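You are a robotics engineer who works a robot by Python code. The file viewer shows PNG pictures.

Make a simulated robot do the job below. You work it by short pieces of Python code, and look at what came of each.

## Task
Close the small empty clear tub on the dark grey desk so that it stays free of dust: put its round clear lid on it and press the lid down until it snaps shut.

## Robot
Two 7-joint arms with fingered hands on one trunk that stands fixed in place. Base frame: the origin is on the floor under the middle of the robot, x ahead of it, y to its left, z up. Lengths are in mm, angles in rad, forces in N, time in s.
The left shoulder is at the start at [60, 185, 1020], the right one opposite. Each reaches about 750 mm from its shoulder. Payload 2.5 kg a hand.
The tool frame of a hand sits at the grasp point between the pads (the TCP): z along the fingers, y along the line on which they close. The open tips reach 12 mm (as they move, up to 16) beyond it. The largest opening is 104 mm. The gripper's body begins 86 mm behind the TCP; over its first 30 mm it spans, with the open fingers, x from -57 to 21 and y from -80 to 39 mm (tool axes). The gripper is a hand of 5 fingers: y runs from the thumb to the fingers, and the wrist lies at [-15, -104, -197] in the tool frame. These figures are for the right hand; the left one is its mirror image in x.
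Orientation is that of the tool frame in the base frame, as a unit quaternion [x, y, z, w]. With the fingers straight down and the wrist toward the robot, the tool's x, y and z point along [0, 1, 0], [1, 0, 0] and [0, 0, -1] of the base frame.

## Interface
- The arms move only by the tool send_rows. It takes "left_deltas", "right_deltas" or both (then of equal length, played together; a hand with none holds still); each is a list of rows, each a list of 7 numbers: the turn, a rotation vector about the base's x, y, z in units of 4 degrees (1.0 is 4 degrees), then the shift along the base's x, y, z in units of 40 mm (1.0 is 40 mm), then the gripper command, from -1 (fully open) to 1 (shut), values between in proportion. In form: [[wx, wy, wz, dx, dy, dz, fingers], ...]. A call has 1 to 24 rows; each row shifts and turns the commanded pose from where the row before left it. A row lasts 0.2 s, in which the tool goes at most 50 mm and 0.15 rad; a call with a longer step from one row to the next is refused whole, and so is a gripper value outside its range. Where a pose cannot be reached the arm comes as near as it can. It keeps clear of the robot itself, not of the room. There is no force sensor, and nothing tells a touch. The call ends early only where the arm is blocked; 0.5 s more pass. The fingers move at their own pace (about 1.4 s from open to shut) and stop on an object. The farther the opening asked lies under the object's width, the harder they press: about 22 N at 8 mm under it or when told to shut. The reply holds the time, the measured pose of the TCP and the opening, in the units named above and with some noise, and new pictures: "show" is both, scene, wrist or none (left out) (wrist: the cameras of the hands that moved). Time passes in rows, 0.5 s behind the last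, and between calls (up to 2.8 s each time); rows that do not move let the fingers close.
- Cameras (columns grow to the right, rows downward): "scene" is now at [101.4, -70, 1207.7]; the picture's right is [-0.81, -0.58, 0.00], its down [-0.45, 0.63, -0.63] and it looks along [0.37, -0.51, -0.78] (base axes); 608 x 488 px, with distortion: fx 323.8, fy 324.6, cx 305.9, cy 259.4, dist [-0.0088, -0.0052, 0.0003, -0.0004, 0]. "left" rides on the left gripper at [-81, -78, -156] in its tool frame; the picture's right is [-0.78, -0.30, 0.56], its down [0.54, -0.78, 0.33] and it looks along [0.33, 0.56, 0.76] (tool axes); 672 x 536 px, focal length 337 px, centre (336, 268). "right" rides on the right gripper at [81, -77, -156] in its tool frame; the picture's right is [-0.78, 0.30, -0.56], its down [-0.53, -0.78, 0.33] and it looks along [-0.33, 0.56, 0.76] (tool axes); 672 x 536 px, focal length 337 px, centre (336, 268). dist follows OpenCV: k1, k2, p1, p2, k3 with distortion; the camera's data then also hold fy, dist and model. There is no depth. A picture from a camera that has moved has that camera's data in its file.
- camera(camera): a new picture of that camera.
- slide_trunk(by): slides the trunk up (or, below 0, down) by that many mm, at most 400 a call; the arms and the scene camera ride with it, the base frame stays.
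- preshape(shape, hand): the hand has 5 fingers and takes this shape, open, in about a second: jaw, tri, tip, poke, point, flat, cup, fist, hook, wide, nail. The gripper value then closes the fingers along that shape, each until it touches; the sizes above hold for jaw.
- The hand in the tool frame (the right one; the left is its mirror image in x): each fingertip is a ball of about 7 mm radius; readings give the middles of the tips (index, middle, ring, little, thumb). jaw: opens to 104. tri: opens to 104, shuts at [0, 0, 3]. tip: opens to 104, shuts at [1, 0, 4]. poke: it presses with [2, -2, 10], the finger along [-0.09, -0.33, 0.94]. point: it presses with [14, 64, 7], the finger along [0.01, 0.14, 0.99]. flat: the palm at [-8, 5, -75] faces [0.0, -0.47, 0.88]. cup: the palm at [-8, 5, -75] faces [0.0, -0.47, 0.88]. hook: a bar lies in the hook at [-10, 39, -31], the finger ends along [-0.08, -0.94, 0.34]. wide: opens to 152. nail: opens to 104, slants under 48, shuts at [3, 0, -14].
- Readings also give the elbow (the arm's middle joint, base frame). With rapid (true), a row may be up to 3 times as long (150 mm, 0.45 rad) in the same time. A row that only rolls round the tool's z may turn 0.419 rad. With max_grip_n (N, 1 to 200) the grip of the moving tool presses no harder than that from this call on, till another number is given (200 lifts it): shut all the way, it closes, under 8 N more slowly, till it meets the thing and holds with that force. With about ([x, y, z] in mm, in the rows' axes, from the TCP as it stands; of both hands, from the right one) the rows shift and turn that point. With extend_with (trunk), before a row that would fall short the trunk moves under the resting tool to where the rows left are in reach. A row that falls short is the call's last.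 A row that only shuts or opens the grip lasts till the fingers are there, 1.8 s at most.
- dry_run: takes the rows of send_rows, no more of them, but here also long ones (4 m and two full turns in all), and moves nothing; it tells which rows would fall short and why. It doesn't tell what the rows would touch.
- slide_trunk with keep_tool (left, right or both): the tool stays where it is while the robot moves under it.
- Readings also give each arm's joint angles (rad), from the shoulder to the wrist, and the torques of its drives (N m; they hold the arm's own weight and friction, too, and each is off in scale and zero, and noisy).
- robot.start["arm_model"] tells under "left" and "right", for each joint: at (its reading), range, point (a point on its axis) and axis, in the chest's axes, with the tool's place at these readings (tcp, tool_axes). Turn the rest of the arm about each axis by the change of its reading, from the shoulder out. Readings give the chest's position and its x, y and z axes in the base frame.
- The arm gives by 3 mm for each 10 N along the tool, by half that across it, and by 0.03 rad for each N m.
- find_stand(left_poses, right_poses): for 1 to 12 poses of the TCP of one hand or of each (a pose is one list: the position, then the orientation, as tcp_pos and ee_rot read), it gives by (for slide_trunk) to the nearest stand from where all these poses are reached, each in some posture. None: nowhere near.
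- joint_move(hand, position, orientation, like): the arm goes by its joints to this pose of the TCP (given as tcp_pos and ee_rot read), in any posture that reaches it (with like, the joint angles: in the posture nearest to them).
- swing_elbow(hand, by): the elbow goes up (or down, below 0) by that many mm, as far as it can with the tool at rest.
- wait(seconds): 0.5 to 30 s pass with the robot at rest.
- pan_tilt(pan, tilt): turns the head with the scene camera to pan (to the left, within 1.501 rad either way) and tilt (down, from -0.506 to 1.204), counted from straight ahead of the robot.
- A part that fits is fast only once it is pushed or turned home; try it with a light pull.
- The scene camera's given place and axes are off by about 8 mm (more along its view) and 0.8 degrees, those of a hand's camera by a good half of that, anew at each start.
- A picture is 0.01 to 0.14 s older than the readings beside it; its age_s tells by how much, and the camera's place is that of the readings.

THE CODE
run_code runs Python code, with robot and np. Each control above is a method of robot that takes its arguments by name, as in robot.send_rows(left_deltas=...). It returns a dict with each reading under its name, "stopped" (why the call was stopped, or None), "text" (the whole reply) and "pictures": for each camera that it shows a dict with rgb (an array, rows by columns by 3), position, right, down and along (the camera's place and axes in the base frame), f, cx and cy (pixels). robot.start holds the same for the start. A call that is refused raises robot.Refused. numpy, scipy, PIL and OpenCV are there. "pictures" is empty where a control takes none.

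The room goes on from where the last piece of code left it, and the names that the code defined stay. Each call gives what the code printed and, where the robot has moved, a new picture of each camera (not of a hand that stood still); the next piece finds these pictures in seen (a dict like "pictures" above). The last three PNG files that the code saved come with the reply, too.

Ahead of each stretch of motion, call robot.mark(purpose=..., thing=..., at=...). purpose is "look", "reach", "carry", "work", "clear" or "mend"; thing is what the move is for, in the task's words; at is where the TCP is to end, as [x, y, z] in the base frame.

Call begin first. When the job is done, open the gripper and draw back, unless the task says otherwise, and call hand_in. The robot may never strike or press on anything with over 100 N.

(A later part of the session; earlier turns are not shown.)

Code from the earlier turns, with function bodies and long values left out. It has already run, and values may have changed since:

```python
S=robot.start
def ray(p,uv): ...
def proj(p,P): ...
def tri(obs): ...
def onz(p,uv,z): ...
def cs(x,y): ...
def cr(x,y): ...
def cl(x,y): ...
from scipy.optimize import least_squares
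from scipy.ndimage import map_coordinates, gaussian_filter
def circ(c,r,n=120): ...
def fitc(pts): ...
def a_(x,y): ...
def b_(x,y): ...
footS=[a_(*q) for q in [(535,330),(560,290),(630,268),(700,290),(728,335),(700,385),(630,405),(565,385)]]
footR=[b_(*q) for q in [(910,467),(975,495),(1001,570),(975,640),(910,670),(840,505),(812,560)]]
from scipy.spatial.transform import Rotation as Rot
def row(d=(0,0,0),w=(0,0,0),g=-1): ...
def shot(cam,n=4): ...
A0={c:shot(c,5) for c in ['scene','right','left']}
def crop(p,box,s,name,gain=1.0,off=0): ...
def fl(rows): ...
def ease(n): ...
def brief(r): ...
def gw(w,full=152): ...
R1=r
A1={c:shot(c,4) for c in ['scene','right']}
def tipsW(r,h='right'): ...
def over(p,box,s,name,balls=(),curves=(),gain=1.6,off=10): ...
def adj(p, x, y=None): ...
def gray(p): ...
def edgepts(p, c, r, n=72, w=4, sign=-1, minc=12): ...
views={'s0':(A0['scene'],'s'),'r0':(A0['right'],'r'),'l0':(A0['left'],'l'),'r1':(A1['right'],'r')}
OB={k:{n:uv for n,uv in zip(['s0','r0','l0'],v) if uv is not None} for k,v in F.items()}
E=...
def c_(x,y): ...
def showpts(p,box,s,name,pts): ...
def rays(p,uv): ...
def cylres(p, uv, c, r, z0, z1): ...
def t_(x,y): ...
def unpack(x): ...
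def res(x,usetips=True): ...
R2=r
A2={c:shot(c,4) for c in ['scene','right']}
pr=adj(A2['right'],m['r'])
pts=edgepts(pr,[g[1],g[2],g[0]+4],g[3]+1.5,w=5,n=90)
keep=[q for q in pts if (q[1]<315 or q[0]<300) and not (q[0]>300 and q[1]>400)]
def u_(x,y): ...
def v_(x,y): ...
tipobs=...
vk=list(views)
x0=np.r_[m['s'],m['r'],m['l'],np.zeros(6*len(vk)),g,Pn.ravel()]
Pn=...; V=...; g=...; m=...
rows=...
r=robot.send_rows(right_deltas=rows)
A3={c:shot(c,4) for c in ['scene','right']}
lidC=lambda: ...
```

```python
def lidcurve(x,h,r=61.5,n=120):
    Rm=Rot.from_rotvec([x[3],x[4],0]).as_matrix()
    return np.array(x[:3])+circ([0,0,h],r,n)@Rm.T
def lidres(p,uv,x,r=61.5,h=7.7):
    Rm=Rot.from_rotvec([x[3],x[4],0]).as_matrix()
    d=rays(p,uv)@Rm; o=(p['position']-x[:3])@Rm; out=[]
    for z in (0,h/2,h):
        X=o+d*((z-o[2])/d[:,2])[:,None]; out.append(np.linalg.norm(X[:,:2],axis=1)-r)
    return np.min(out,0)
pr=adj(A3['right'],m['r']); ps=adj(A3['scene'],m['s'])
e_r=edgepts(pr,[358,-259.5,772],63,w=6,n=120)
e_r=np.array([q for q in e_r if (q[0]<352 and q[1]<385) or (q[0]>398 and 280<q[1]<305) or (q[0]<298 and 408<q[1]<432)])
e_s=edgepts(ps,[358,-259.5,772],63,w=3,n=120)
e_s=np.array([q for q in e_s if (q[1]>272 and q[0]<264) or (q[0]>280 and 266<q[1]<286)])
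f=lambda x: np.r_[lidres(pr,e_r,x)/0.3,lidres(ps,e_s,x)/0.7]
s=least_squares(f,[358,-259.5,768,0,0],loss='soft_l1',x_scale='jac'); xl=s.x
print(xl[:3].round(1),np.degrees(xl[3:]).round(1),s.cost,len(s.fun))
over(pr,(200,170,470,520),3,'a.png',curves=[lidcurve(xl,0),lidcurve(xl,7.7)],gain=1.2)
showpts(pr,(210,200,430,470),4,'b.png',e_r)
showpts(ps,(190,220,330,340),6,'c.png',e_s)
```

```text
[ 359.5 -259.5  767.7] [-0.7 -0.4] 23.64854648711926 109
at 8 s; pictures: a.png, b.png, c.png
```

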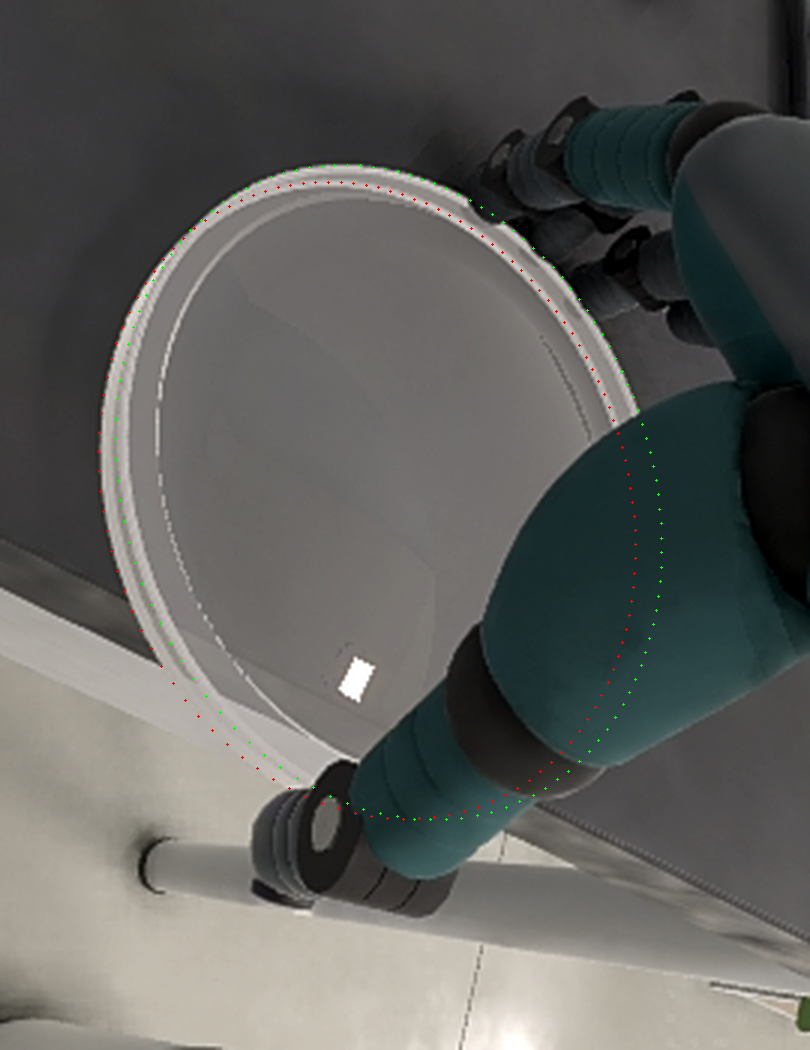

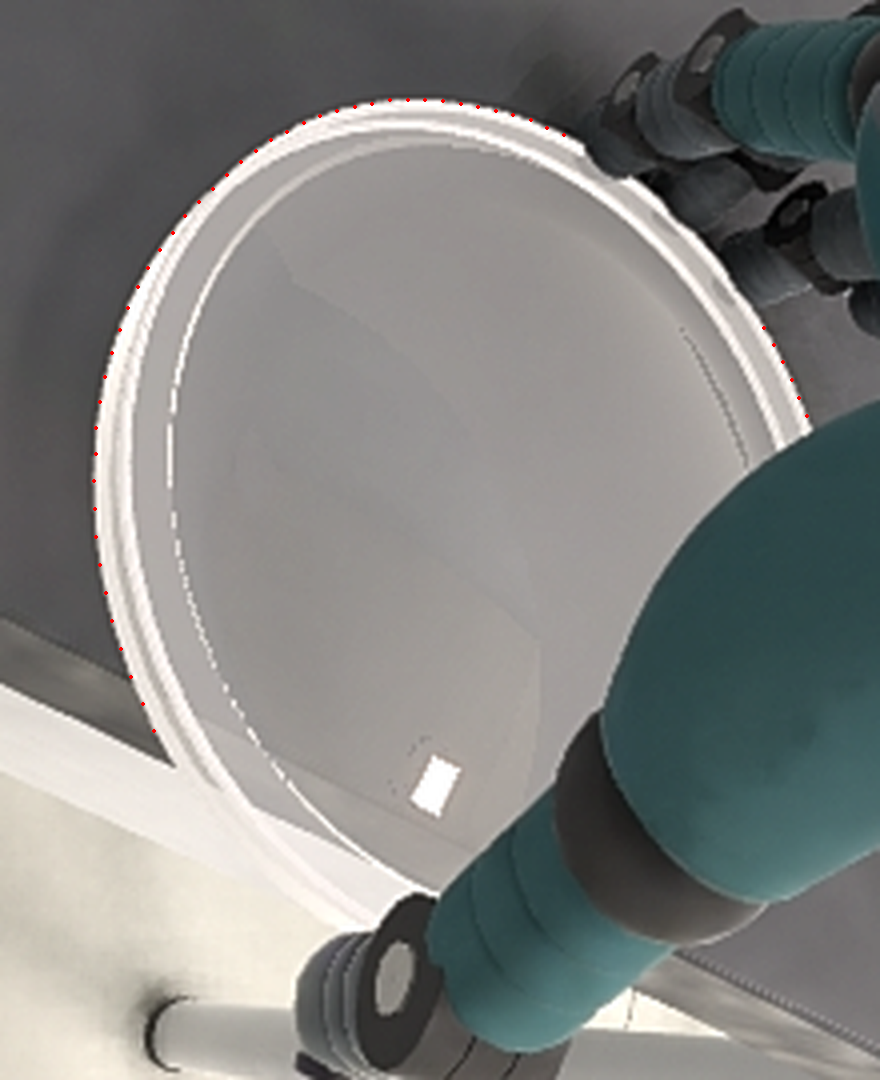

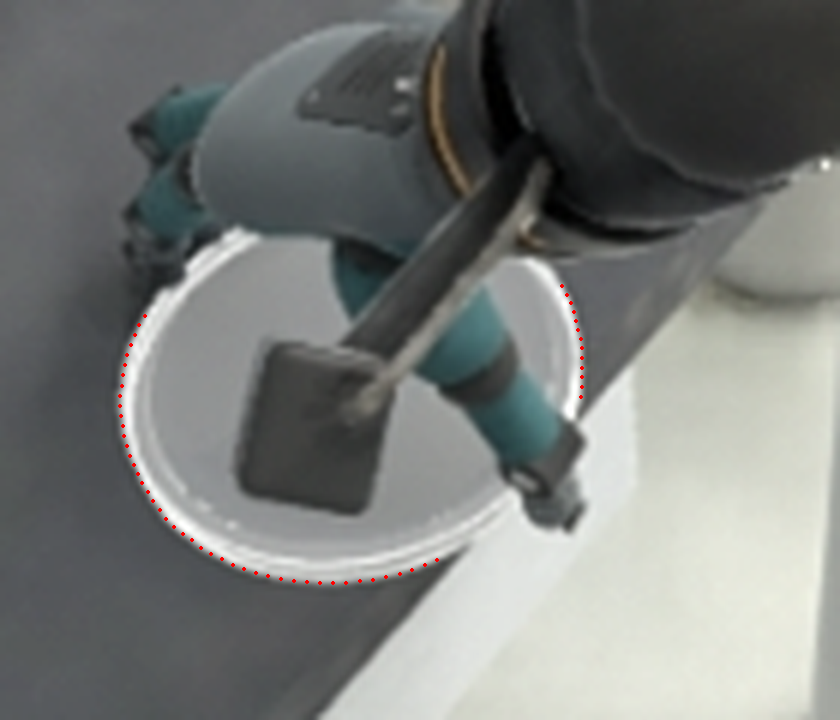

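```python
robot.mark(purpose='carry',thing='round clear lid',at=[353,-258,793])
rows=fl([row([0,0,z],g=gw(117)) for z in [3,4,5,6,7]])
r=robot.send_rows(right_deltas=rows); brief(r); R4=r
A4={c:shot(c,4) for c in ['scene','right']}
print(tipsW(r).round(1))
crop(A4['right'],(200,170,470,520),3,'a.png',1.5,10)
crop(A4['scene'],(180,200,330,340),7,'b.png',1.5,10)
```

```text
time 9.4
stopped None
right_tcp_pos [352.9, -257.6, 792.8]
right_ee_rot [0.706, 0.708, 0.012, 0.013]
right_gripper_width 120.1
right_fingertips [[5.9, 65.8, -1.9], [-11.0, 68.2, -1.5], [-27.1, 62.0, -0.3], [-43.0, 58.5, -20.2], [-0.3, -67.1, -2.7]]
right_joint angles [0.777, 1.644, -0.969, 2.512, 0.836, -1.035, 1.108]
right_joint torques [3.55, 4.36, 3.71, 0.6, -0.72, 0.47, 0.02]
right_elbow [64.5, -452.7, 1030.5]
chest position [3.1, -1.7, 1020.2]
[[ 418.6 -251.5  797. ]
 [ 421.  -268.4  796.7]
 [ 414.9 -284.5  795.3]
 [ 410.8 -300.4  815.1]
 [ 285.7 -258.1  793.1]]
at 9 s; pictures: scene, right, a.png, b.png
```

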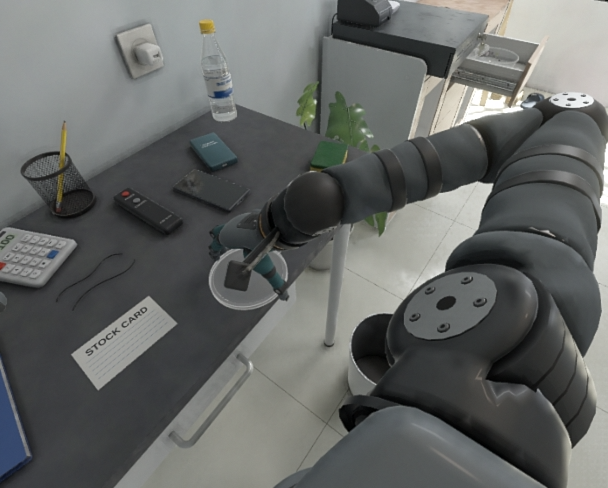

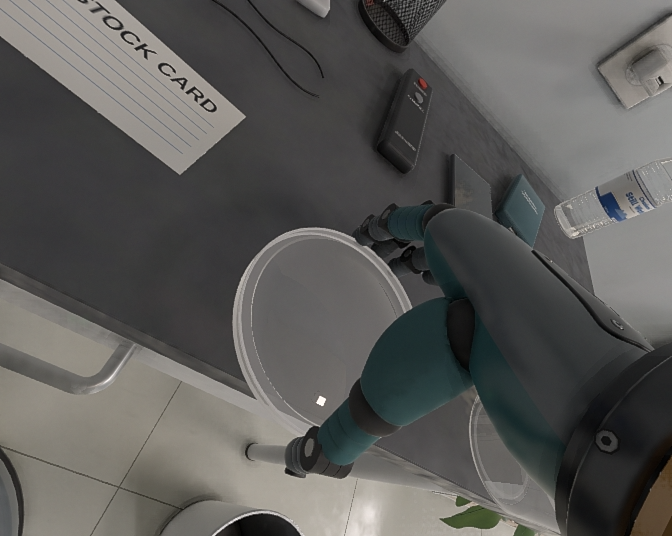

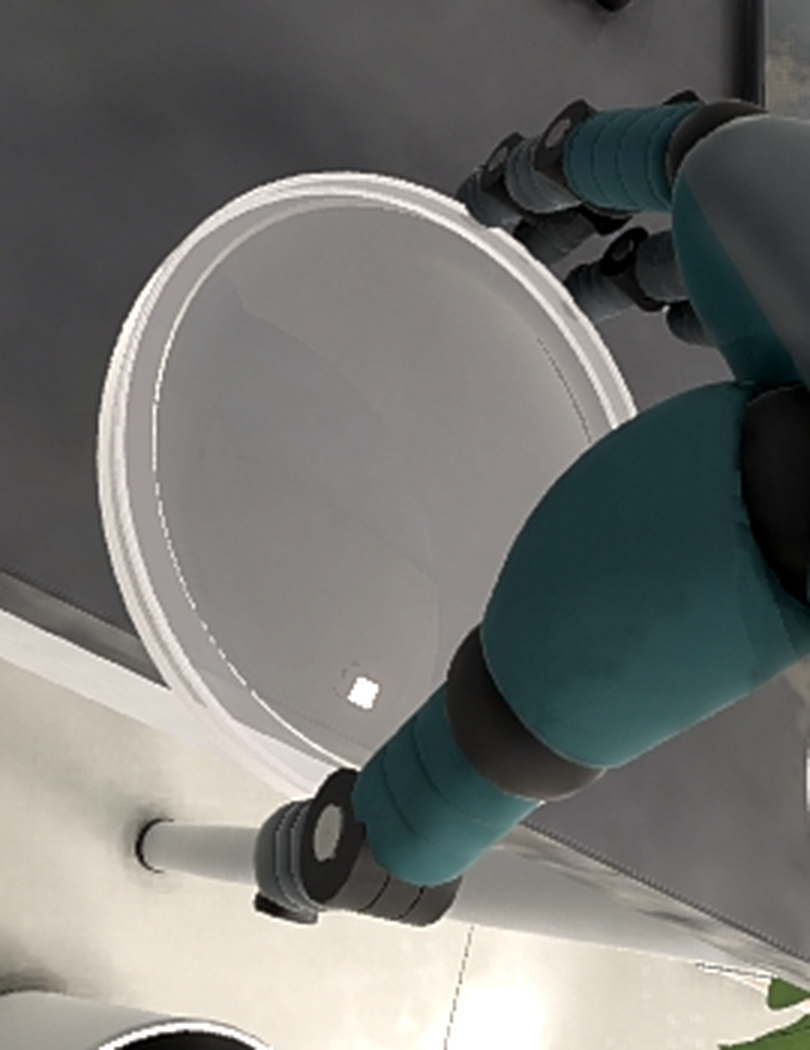

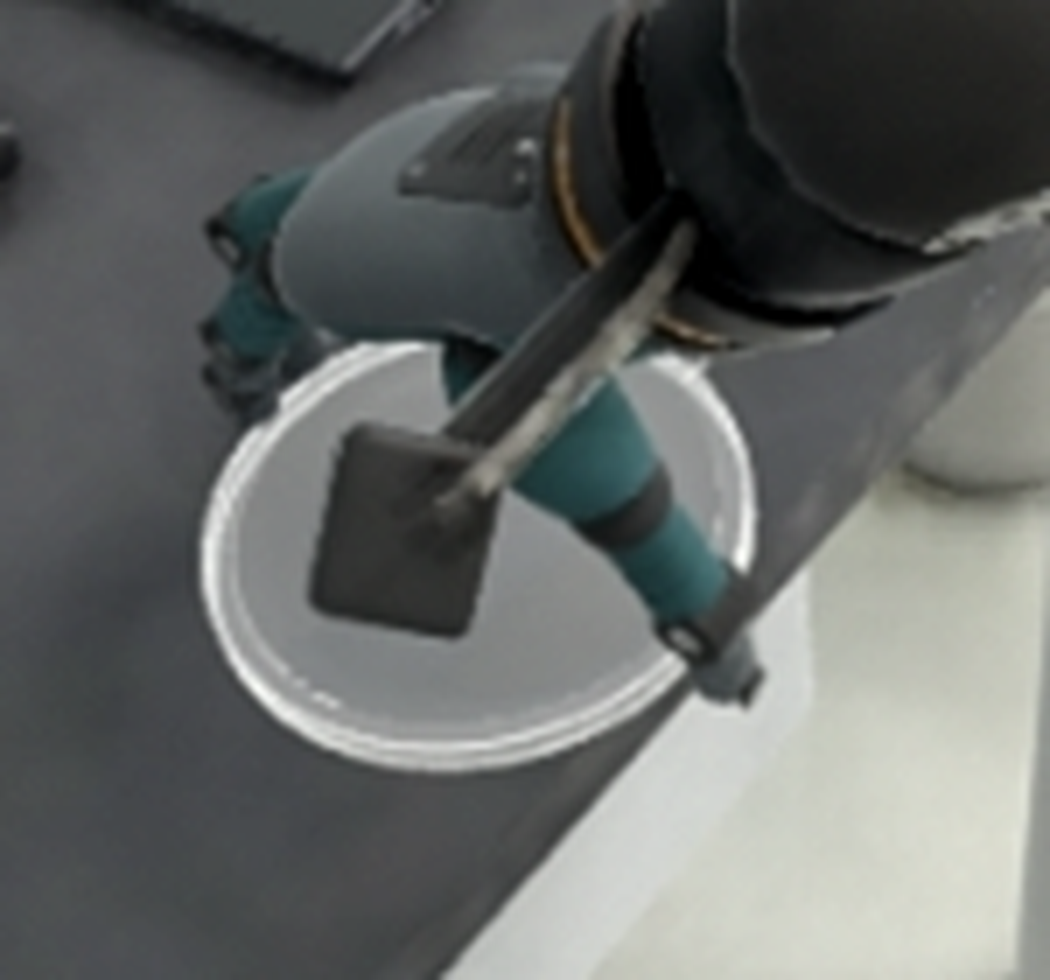

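```python
pr=adj(A4['right'],m['r']); ps=adj(A4['scene'],m['s'])
e_r=edgepts(pr,[356,-259.5,793],63,w=6,n=120)
e_r=np.array([q for q in e_r if (q[0]<352 and q[1]<385) or (q[0]>398 and 280<q[1]<305)])
e_s=edgepts(ps,[356,-259.5,793],63,w=3,n=120)
e_s=np.array([q for q in e_s if (q[1]>264 and q[0]<274) or (q[0]>280 and 256<q[1]<276)])
f=lambda x: np.r_[lidres(pr,e_r,x)/0.3,lidres(ps,e_s,x)/0.7]
s=least_squares(f,[356,-259.5,789,0,0],loss='soft_l1',x_scale='jac'); xl4=s.x
print(xl4[:3].round(1),np.degrees(xl4[3:]).round(1),s.cost,len(s.fun))
f=lambda x: np.r_[lidres(pr,e_r,x)/0.3]
s=least_squares(f,[356,-259.5,789,0,0],loss='soft_l1',x_scale='jac')
print(s.x[:3].round(1),np.degrees(s.x[3:]).round(1),s.cost,len(s.fun))
over(pr,(200,170,470,520),3,'a.png',curves=[lidcurve(xl4,0),lidcurve(xl4,7.7)],gain=1.2)
over(ps,(180,200,330,340),7,'b.png',curves=[lidcurve(xl4,0),lidcurve(xl4,7.7)],gain=1.2)
```

```text
[ 354.9 -259.9  790.2] [-1.1  2.6] 10.480951904768036 115
[ 354.9 -259.9  789.8] [-1.1  2.2] 2.2606216425800865 51
at 9 s; pictures: a.png, b.png
```

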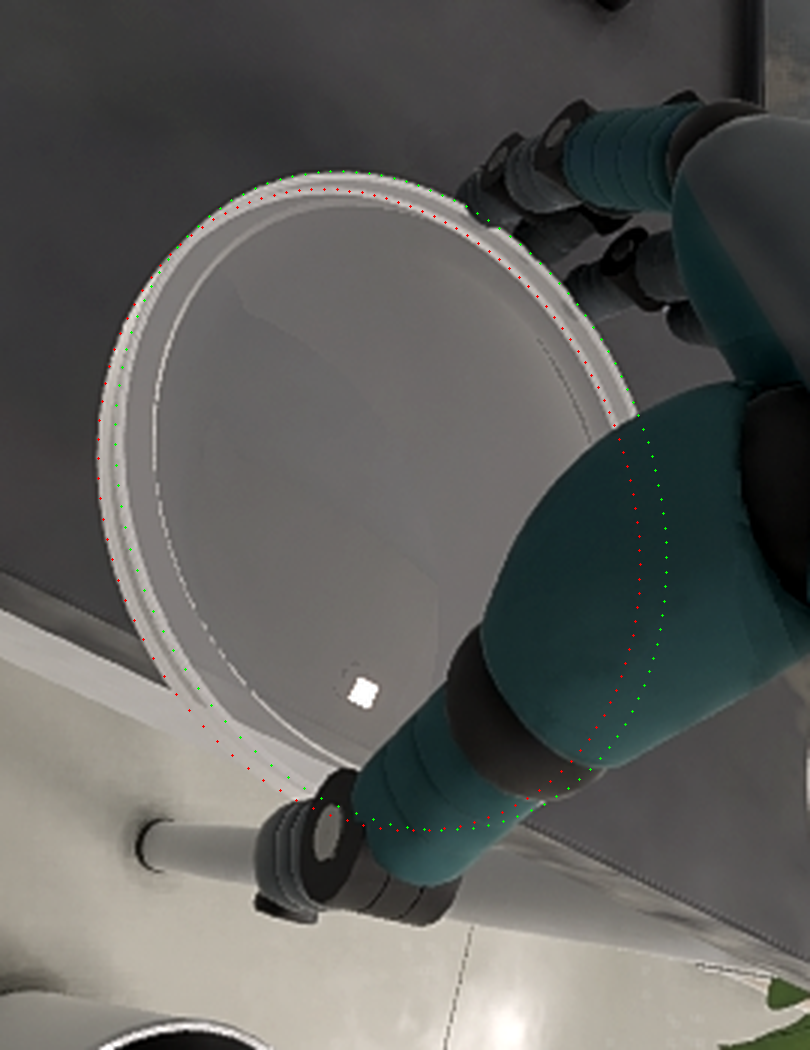

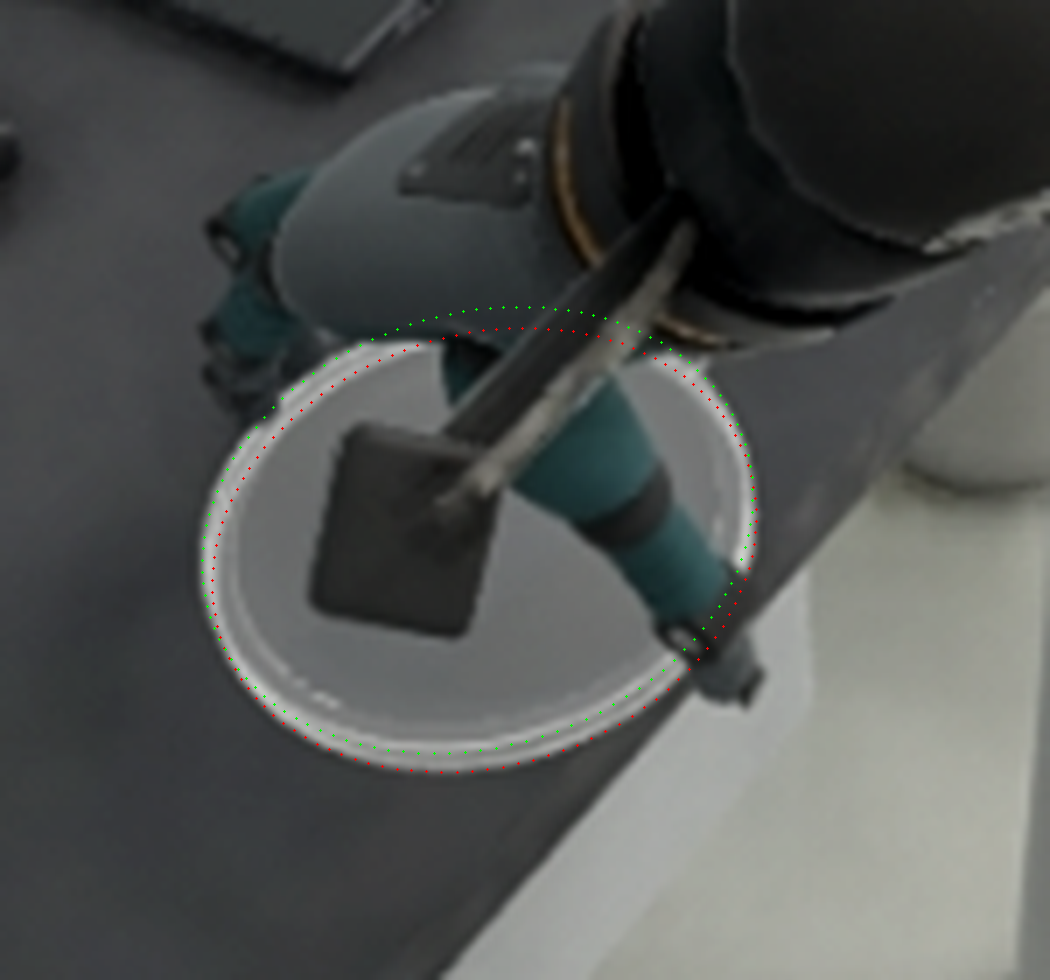

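```python
W=np.array([(0,0),(0,10),(-4,24),(-12,39),(-27,51),(-50,59),(-80,62),(-112,62),(-142,61),(-166,59),(-182,57),(-190,56)],float)
D=np.diff(W,axis=0); w=np.radians([0.8,-2.3,0]); fr=-D[:,0]/190
rows=fl([row([0.2*f_,dy,dz],w*f_,g=gw(117)) for (dy,dz),f_ in zip(D,fr)])
t=robot.dry_run(right_deltas=rows)['text']; print(t)
if t.startswith('every row'):
    robot.mark(purpose='carry',thing='round clear lid',at=[353,-447.6,849])
    r=robot.send_rows(right_deltas=rows); brief(r); R5=r
    A5={c:shot(c,4) for c in ['scene','right']}
    print(tipsW(r).round(1))
    crop(A5['right'],(180,190,450,520),3,'a.png',1.5,10)
    crop(A5['scene'],(250,120,390,250),7,'b.png',1.5,10)
```

```text
every row is in reach
right fingertips at the last pose, as now bent (base frame): [[418.0, -442.0, 857.0], [420.0, -459.0, 856.0], [414.0, -475.0, 855.0], [410.0, -491.0, 873.0], [286.0, -449.0, 847.0]]
time 12.2
stopped None
right_tcp_pos [354.9, -447.9, 850.5]
right_ee_rot [0.707, 0.706, 0.031, 0.023]
right_gripper_width 116.0
right_fingertips [[6.3, 59.9, 1.7], [-11.0, 64.2, 1.3], [-28.5, 63.2, -1.8], [-43.2, 55.8, -18.0], [0.5, -66.1, -2.7]]
right_joint angles [0.997, 2.012, -1.136, 1.951, 1.794, -0.674, -0.042]
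right_joint torques [1.73, 4.67, 5.17, -0.65, -0.07, 0.74, 0.08]
right_elbow [-19.1, -434.5, 1079.4]
chest position [1.9, -2.5, 1021.0]
[[ 414.8 -441.7  853.4]
 [ 419.  -459.   854. ]
 [ 417.8 -476.5  856.8]
 [ 409.1 -491.4  872.2]
 [ 288.8 -447.3  848.2]]
at 12 s; pictures: scene, right, a.png, b.png
```

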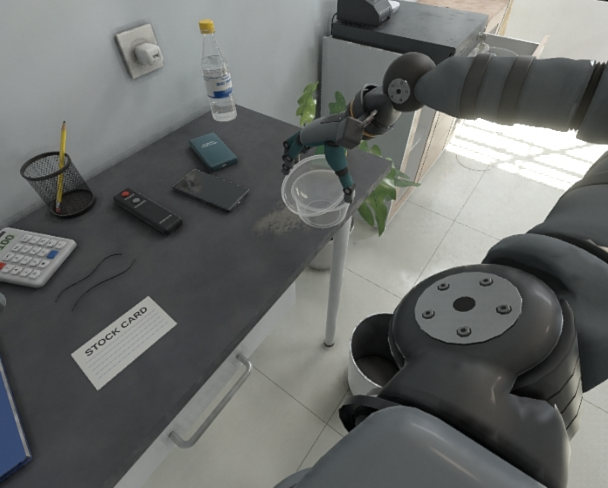

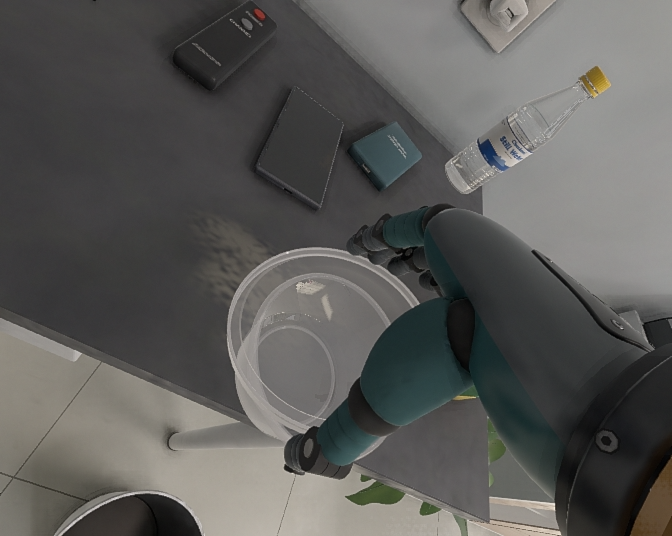

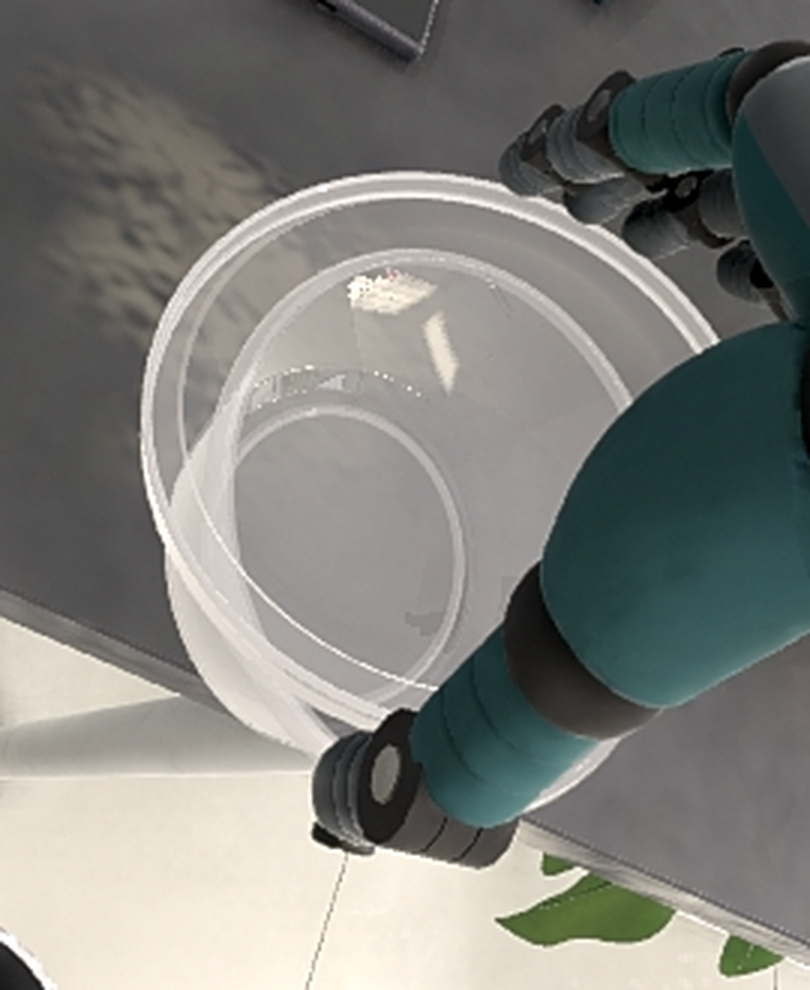

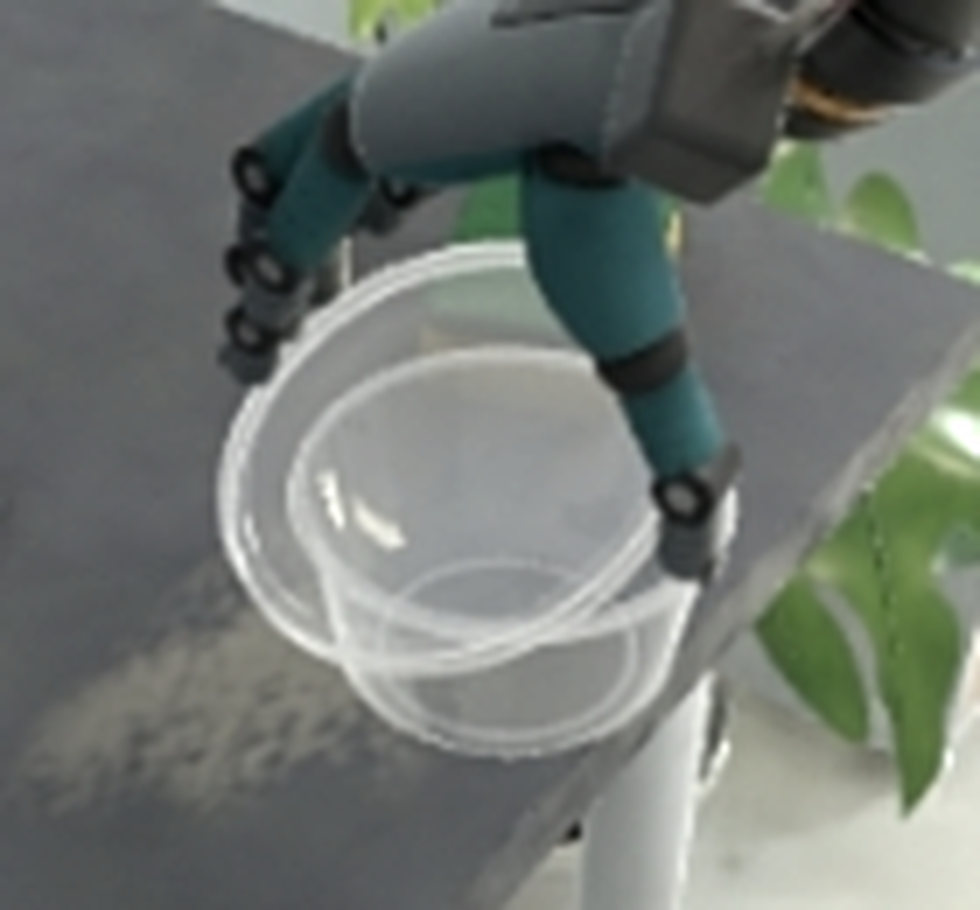

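```python
pr=adj(A5['right'],m['r']); ps=adj(A5['scene'],m['s'])
def r5(x,y): return (180+x/3-.5,190+y/3-.5)
def s5(x,y): return (250+x/7-.5,120+y/7-.5)
e_r=np.array([r5(*q) for q in [(490,181),(400,170),(300,190),(210,245),(158,330),(139,430),(160,530),(650,265),(715,340),(300,700)]])
e_s=np.array([s5(*q) for q in [(510,240),(420,252),(340,292),(235,410),(218,490),(240,580),(310,650),(420,676),(520,655),(590,612),(650,555)]])
f=lambda x: np.r_[lidres(pr,e_r,x)/0.3,lidres(ps,e_s,x)/0.7]
s=least_squares(f,[356,-450,846,0,0],loss='soft_l1',x_scale='jac'); xl5=s.x
print(xl5[:3].round(1),np.degrees(xl5[3:]).round(1),s.cost,len(s.fun))
tubC=lambda: circ([g[5],g[6],g[8]],g[7])
over(pr,(200,210,450,480),4,'a.png',curves=[lidcurve(xl5,0),lidcurve(xl5,7.7),tubC()],gain=1.3)
over(ps,(265,140,370,240),10,'b.png',curves=[lidcurve(xl5,0),lidcurve(xl5,7.7),tubC()],gain=1.3)
print(lidcurve(xl5,0)[:,2].min(),lidcurve(xl5,0)[np.argmin(lidcurve(xl5,0)[:,2])])
```

```text
[ 360.7 -452.7  838.9] [-22.6   5.4] 4.7439293041185415 21
814.6124309653361 [ 372.28434791 -397.41768272  814.61243097]
at 12 s; pictures: a.png, b.png
```

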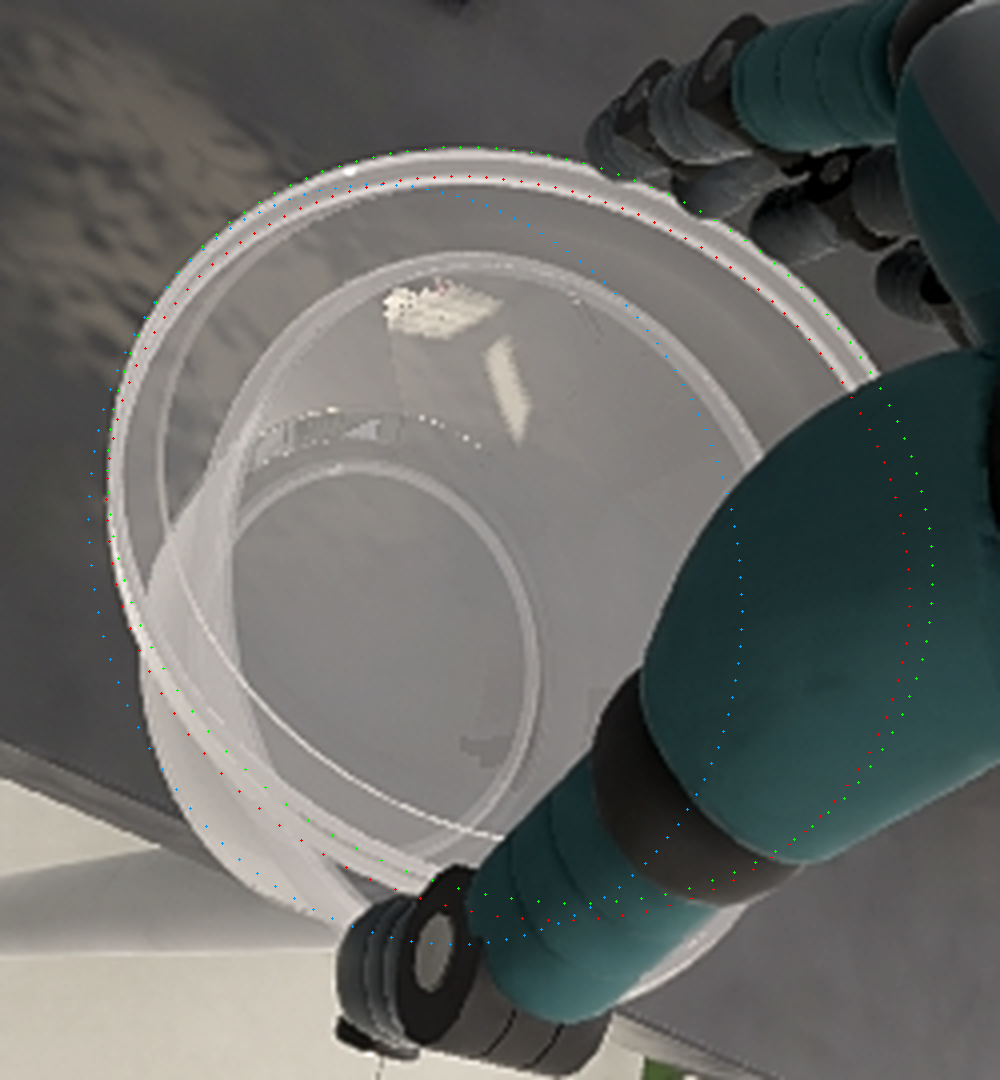

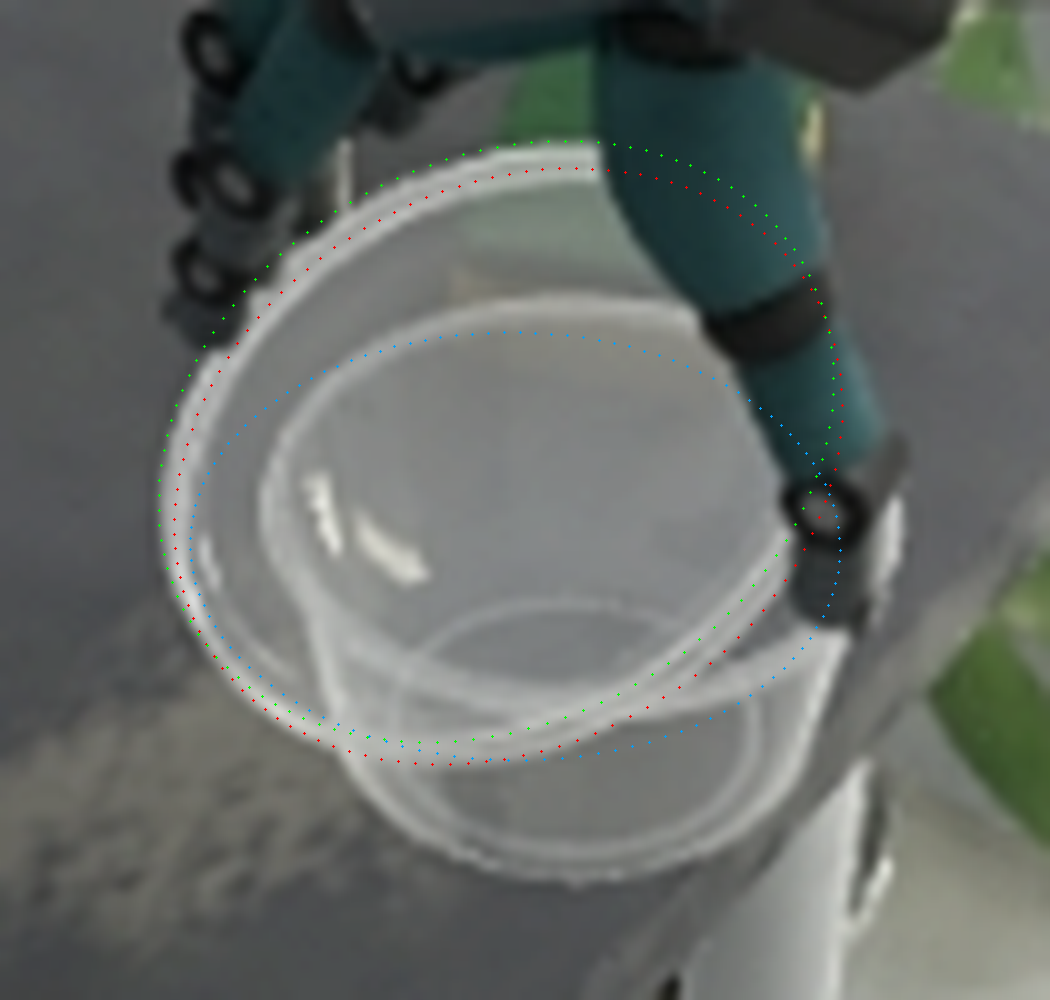

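```python
def edge2(p,C3,cen,w=3,minc=8,pick=-1):
    gimg=gaussian_filter(gray(p),0.6); C=proj(p,C3); c0=proj(p,cen)[0]
    T=np.roll(C,-1,0)-np.roll(C,1,0); N=np.stack([T[:,1],-T[:,0]],1); N/=np.linalg.norm(N,axis=1)[:,None]
    N*=np.sign(((C-c0)*N).sum(1))[:,None]; s=np.arange(-w,w+.01,0.1); out=[]
    for a,nn in zip(C,N):
        pts=a+np.outer(s,nn); v=map_coordinates(gimg,[pts[:,1],pts[:,0]],order=3,mode='nearest'); dv=-np.gradient(v,s)
        pk=[i for i in range(2,len(s)-2) if dv[i]>=dv[i-1] and dv[i]>dv[i+1] and dv[i]>max(minc,0.5*dv.max())]
        if pk: out.append(pts[pk[pick]])
    return np.array(out)
def r6(x,y): return (200+x/4-.5,210+y/4-.5)
def s6(x,y): return (265+x/10-.5,140+y/10-.5)
t_r=np.array([r6(*q) for q in [(480,251),(380,272),(280,338),(225,425),(600,280),(700,365),(760,455),(740,915),(680,972),(630,997)]])
t_s=np.array([s6(*q) for q in [(580,290),(450,310),(330,375),(258,495),(690,305),(905,530),(740,700),(650,722),(400,685)]])
ft=lambda x: np.r_[lidres(pr,t_r,x,58.1,2.8)/0.3,lidres(ps,t_s,x,58.1,2.8)/0.7]
s=least_squares(ft,[350,-465,823,0,0],loss='soft_l1',x_scale='jac'); xt5=s.x
print('tub',xt5[:3].round(1),np.degrees(xt5[3:]).round(1),s.cost,len(s.fun))
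fo_r=np.array([r6(*q) for q in [(350,467),(450,503),(520,590),(533,680),(495,790),(260,505),(440,835)]])
fo_s=np.array([s6(*q) for q in [(575,600),(470,622),(395,720),(440,810),(575,852),(700,815),(752,730)]])
print('foot now',fitc([onz(pr,q,770) for q in fo_r]),fitc([onz(ps,q,770) for q in fo_s]))
print('foot before',fitc([onz(V['r0'],q,770) for q in footR]),fitc([onz(V['s0'],q,770) for q in footS]))
print('desk edge',[onz(pr,q,768).round(1) for q in [(0,305),(120,358),(240,413),(380,473),(480,520)]])
crop(A5['right'],(320,200,450,310),9,'a.png',1.8,10)
crop(A5['right'],(220,340,400,490),7,'b.png',1.8,60)
crop(A5['scene'],(270,140,370,235),11,'c.png',2,40)
```

```text
tub [ 351.8 -467.8  823.3] [ 0.1 -1.4] 12.362064833437914 19
foot now (array([ 352.7, -468.1]), np.float64(35.2), 0.45) (array([ 351.2, -465.9]), np.float64(35.0), 0.28)
foot before (array([ 356.1, -451.9]), np.float64(34.8), 0.97) (array([ 353.5, -448.6]), np.float64(37.2), 0.2)
desk edge [array([ 312.6, -298.5,  768. ]), array([ 312.9, -361.4,  768. ]), array([ 312.1, -441.9,  768. ]), array([ 313.6, -567.2,  768. ]), array([ 311.9, -690.4,  768. ])]
at 12 s; pictures: a.png, b.png, c.png
```

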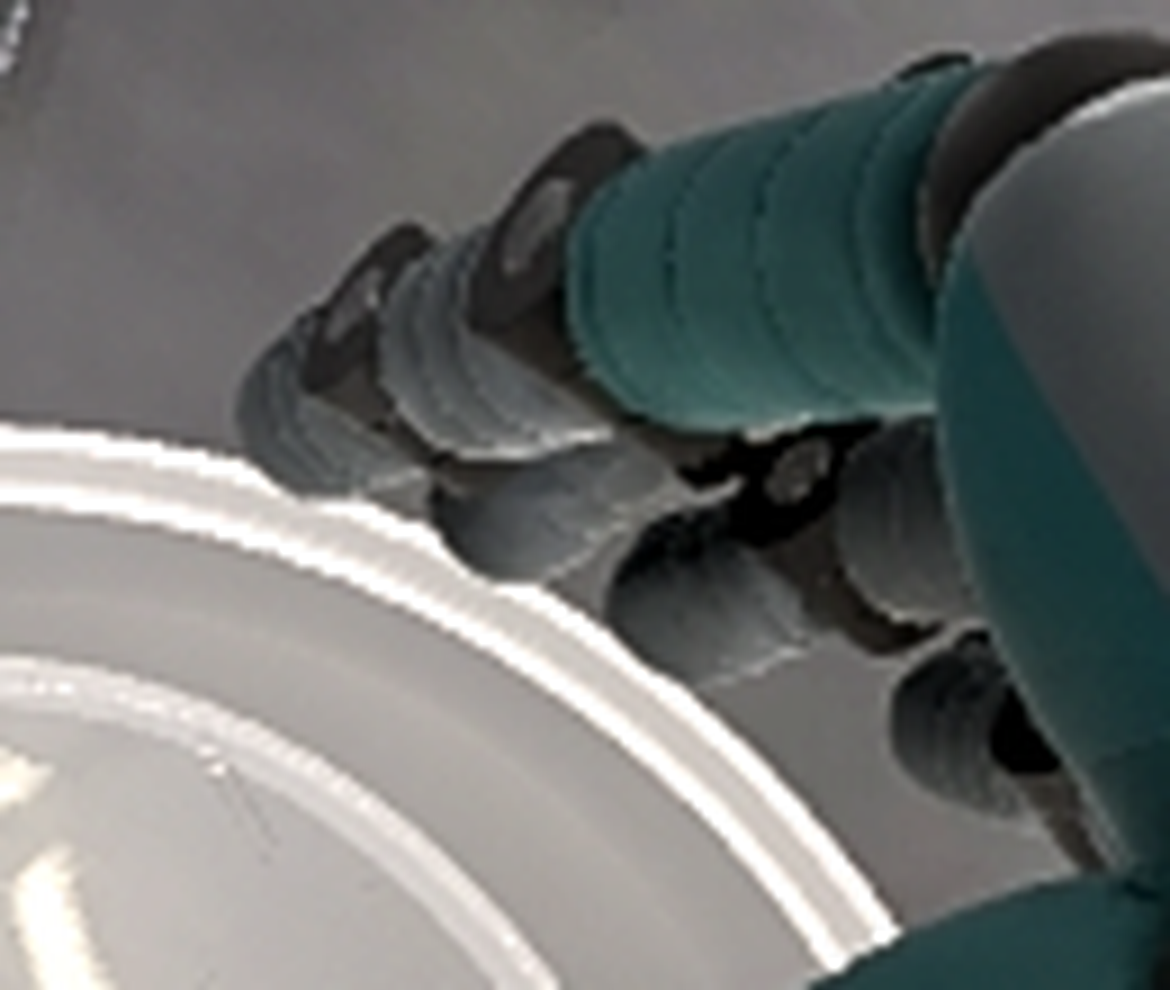

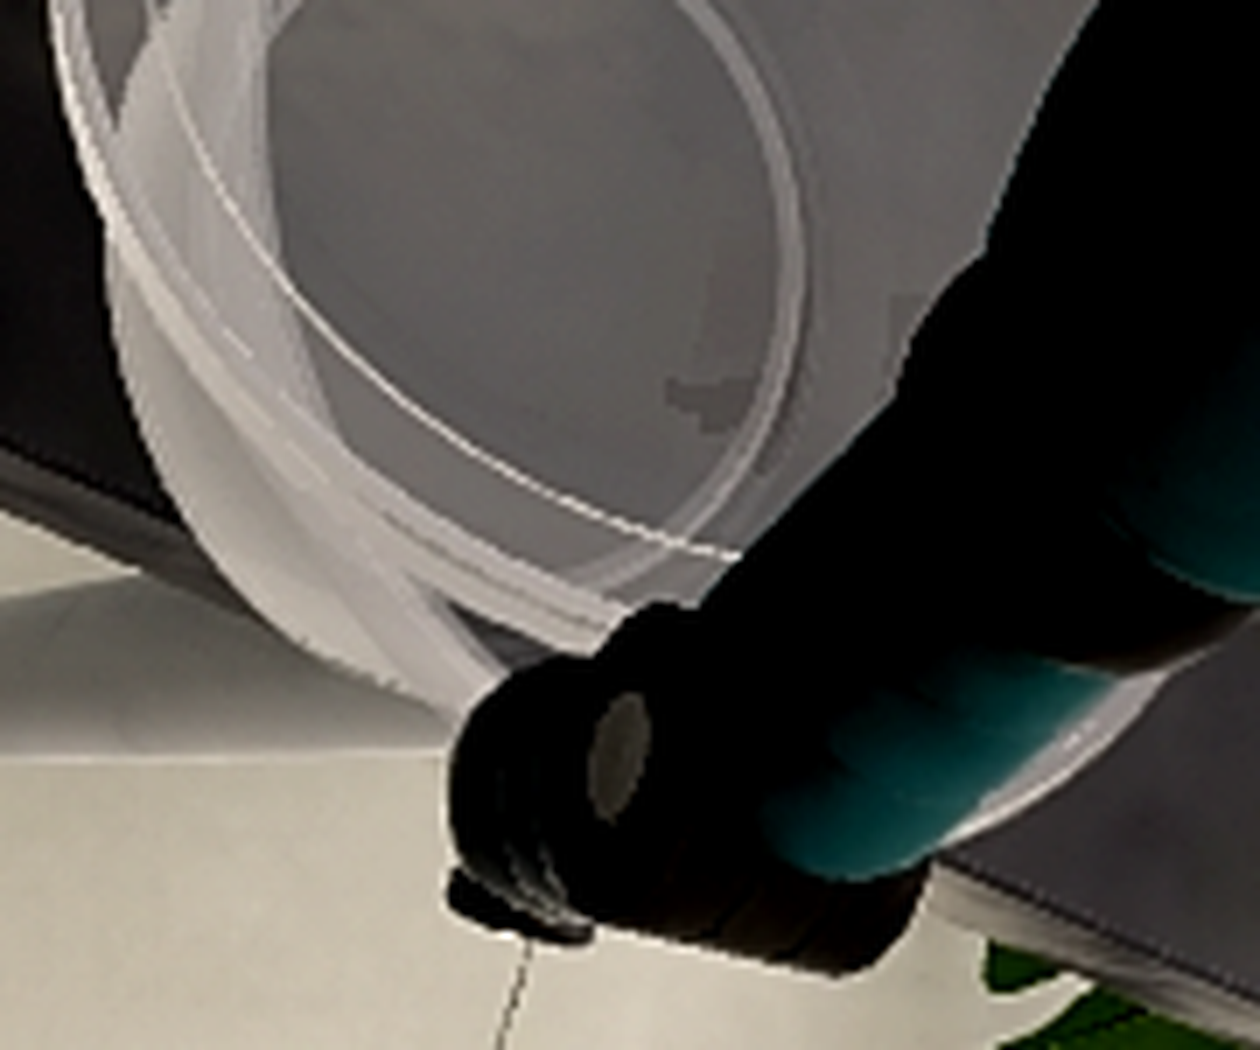

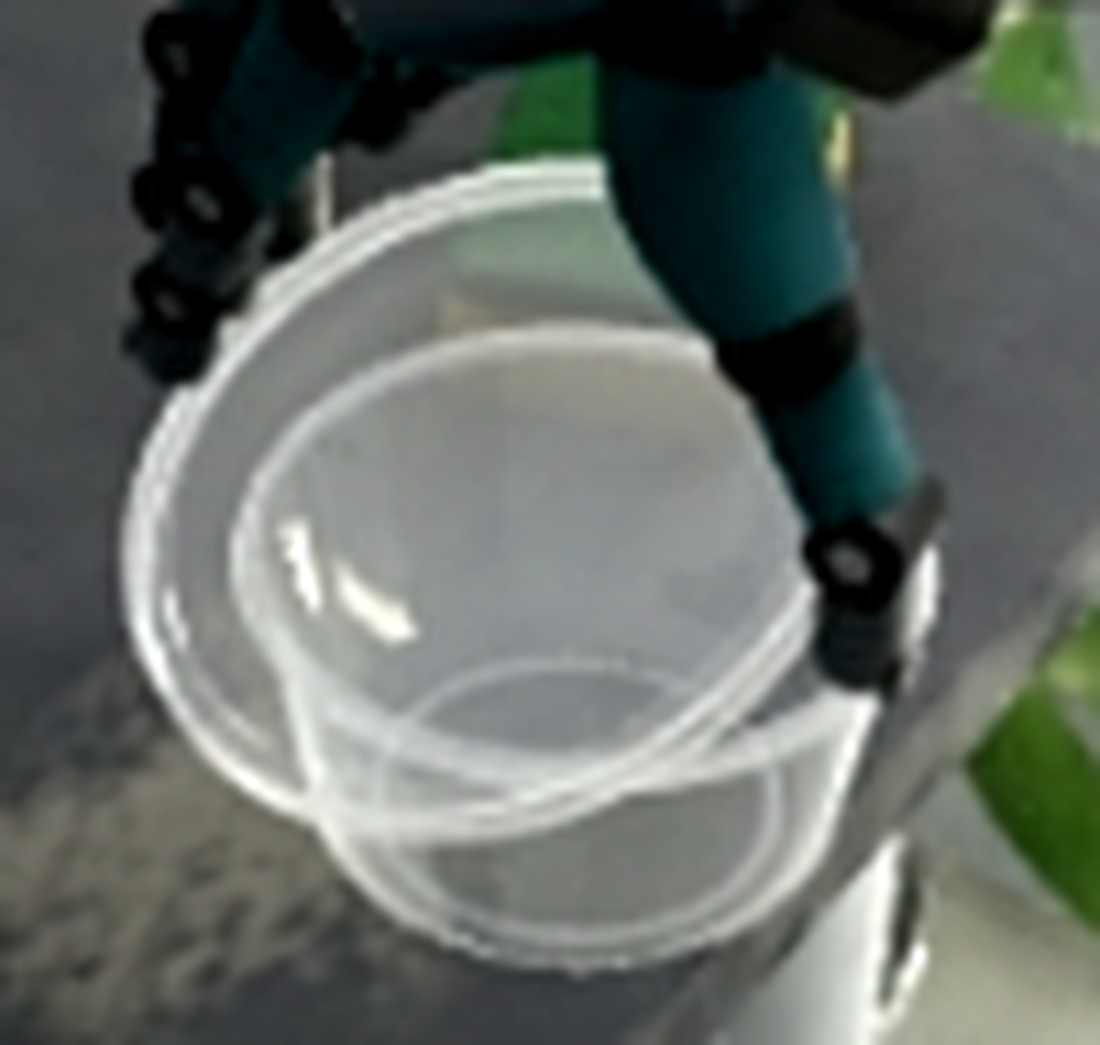

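```python
def sil(p,x,r=61.5,h=7.7,n=120):
    a=lidcurve(x,0,r,n); b=lidcurve(x,h,r,n); c0=proj(p,np.array(x[:3])+[0,0,h/2])[0]
    pa,pb=proj(p,a),proj(p,b); T=np.roll(pa,-1,0)-np.roll(pa,1,0); N=np.stack([T[:,1],-T[:,0]],1); N*=np.sign(((pa-c0)*N).sum(1))[:,None]
    return np.where((((pb-pa)*N).sum(1)>0)[:,None],b,a)
e_r=edge2(pr,sil(pr,xl5),xl5[:3],w=2.5,minc=10)
e_r=np.array([q for q in e_r if (q[0]<343 and q[1]<362) or (q[0]>398 and 270<q[1]<302)]+[(220+540/7-.5,340+620/7-.5),(220+480/7-.5,340+585/7-.5),(220+590/7-.5,340+645/7-.5)])
e_s=edge2(ps,sil(ps,xl5),xl5[:3],w=2,minc=6)
e_s=np.array([q for q in e_s if (q[0]<323 and q[1]<162) or (q[0]<297 and q[1]>177) or (300<q[0]<320 and q[1]>210) or (335<q[0]<343 and q[1]>196)])
f=lambda x: np.r_[lidres(pr,e_r,x)/0.3,lidres(ps,e_s,x)/0.9]
s=least_squares(f,xl5,loss='soft_l1',x_scale='jac'); xl5=s.x
print('lid',xl5[:3].round(1),np.degrees(xl5[3:]).round(1),s.cost,len(s.fun))
s=least_squares(lambda x: lidres(pr,e_r,x)/0.3,xl5,loss='soft_l1',x_scale='jac'); print('lid hand only',s.x[:3].round(1),np.degrees(s.x[3:]).round(1),s.cost)
s=least_squares(lambda x: lidres(ps,e_s,x)/0.3,xl5,loss='soft_l1',x_scale='jac'); print('lid scene only',s.x[:3].round(1),np.degrees(s.x[3:]).round(1),s.cost)
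xt=np.r_[351.8,-467.8,823.2,0,0]
t_r=edge2(pr,sil(pr,xt,58.1,2.8),xt[:3],w=2.5,minc=4)
t_r=np.array([q for q in t_r if (q[1]<322 and 256<q[0]<388) or (q[1]>438 and q[0]>357)])
t_s=edge2(ps,sil(ps,xt,58.1,2.8),xt[:3],w=2,minc=4)
t_s=np.array([q for q in t_s if (q[1]<196 and q[0]<333) or (331<q[0]<346 and q[1]>203)])
for nm,ff in [('hand',lambda x:lidres(pr,t_r,np.r_[x,0,0],58.1,2.8)),('scene',lambda x:lidres(ps,t_s,np.r_[x,0,0],58.1,2.8))]:
    s=least_squares(ff,xt[:3],loss='soft_l1',f_scale=0.4); s2=least_squares(lambda y:ff(np.r_[y,823.2]),xt[:2],loss='soft_l1',f_scale=0.4); print('tub',nm,s.x.round(1),s2.x.round(1))
showpts(pr,(200,210,450,480),4,'a.png',np.r_[e_r,t_r]); showpts(ps,(265,140,370,240),9,'b.png',np.r_[e_s,t_s])
def tipgap(r,x):
    Rm=Rot.from_rotvec([x[3],x[4],0]).as_matrix(); L=(tipsW(r)-x[:3])@Rm
    return np.c_[np.linalg.norm(L[:,:2],axis=1)-61.5,L[:,2],np.degrees(np.arctan2(L[:,1],L[:,0]))].round(1)
print(tipgap(R4,xl4)); print(tipgap(R5,xl5))
```

```text
lid [ 361.1 -452.7  838.8] [-23.9   5.9] 44.89668465510758 111
lid hand only [ 361.3 -452.5  839.3] [-24.3   6.5] 5.955349453889781
lid scene only [ 358.3 -450.2  841.1] [-22.4   7.1] 15.63137938637571
tub hand [ 352.1 -467.5  824.6] [ 353.2 -468.4]
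tub scene [ 352.7 -468.6  821.7] [ 351.6 -467.1]
[[ 2.400e+00  9.800e+00  7.400e+00]
 [ 4.900e+00  9.300e+00 -7.500e+00]
 [ 3.200e+00  7.300e+00 -2.250e+01]
 [ 6.900e+00  2.660e+01 -3.690e+01]
 [ 7.700e+00 -1.000e-01  1.786e+02]]
[[ -9.8  23.1   3.3]
 [ -3.8  17.  -13.2]
 [  1.3  12.3 -28.8]
 [  5.9  19.5 -47.8]
 [ 11.6   3.4 177.9]]
at 12 s; pictures: a.png, b.png
```

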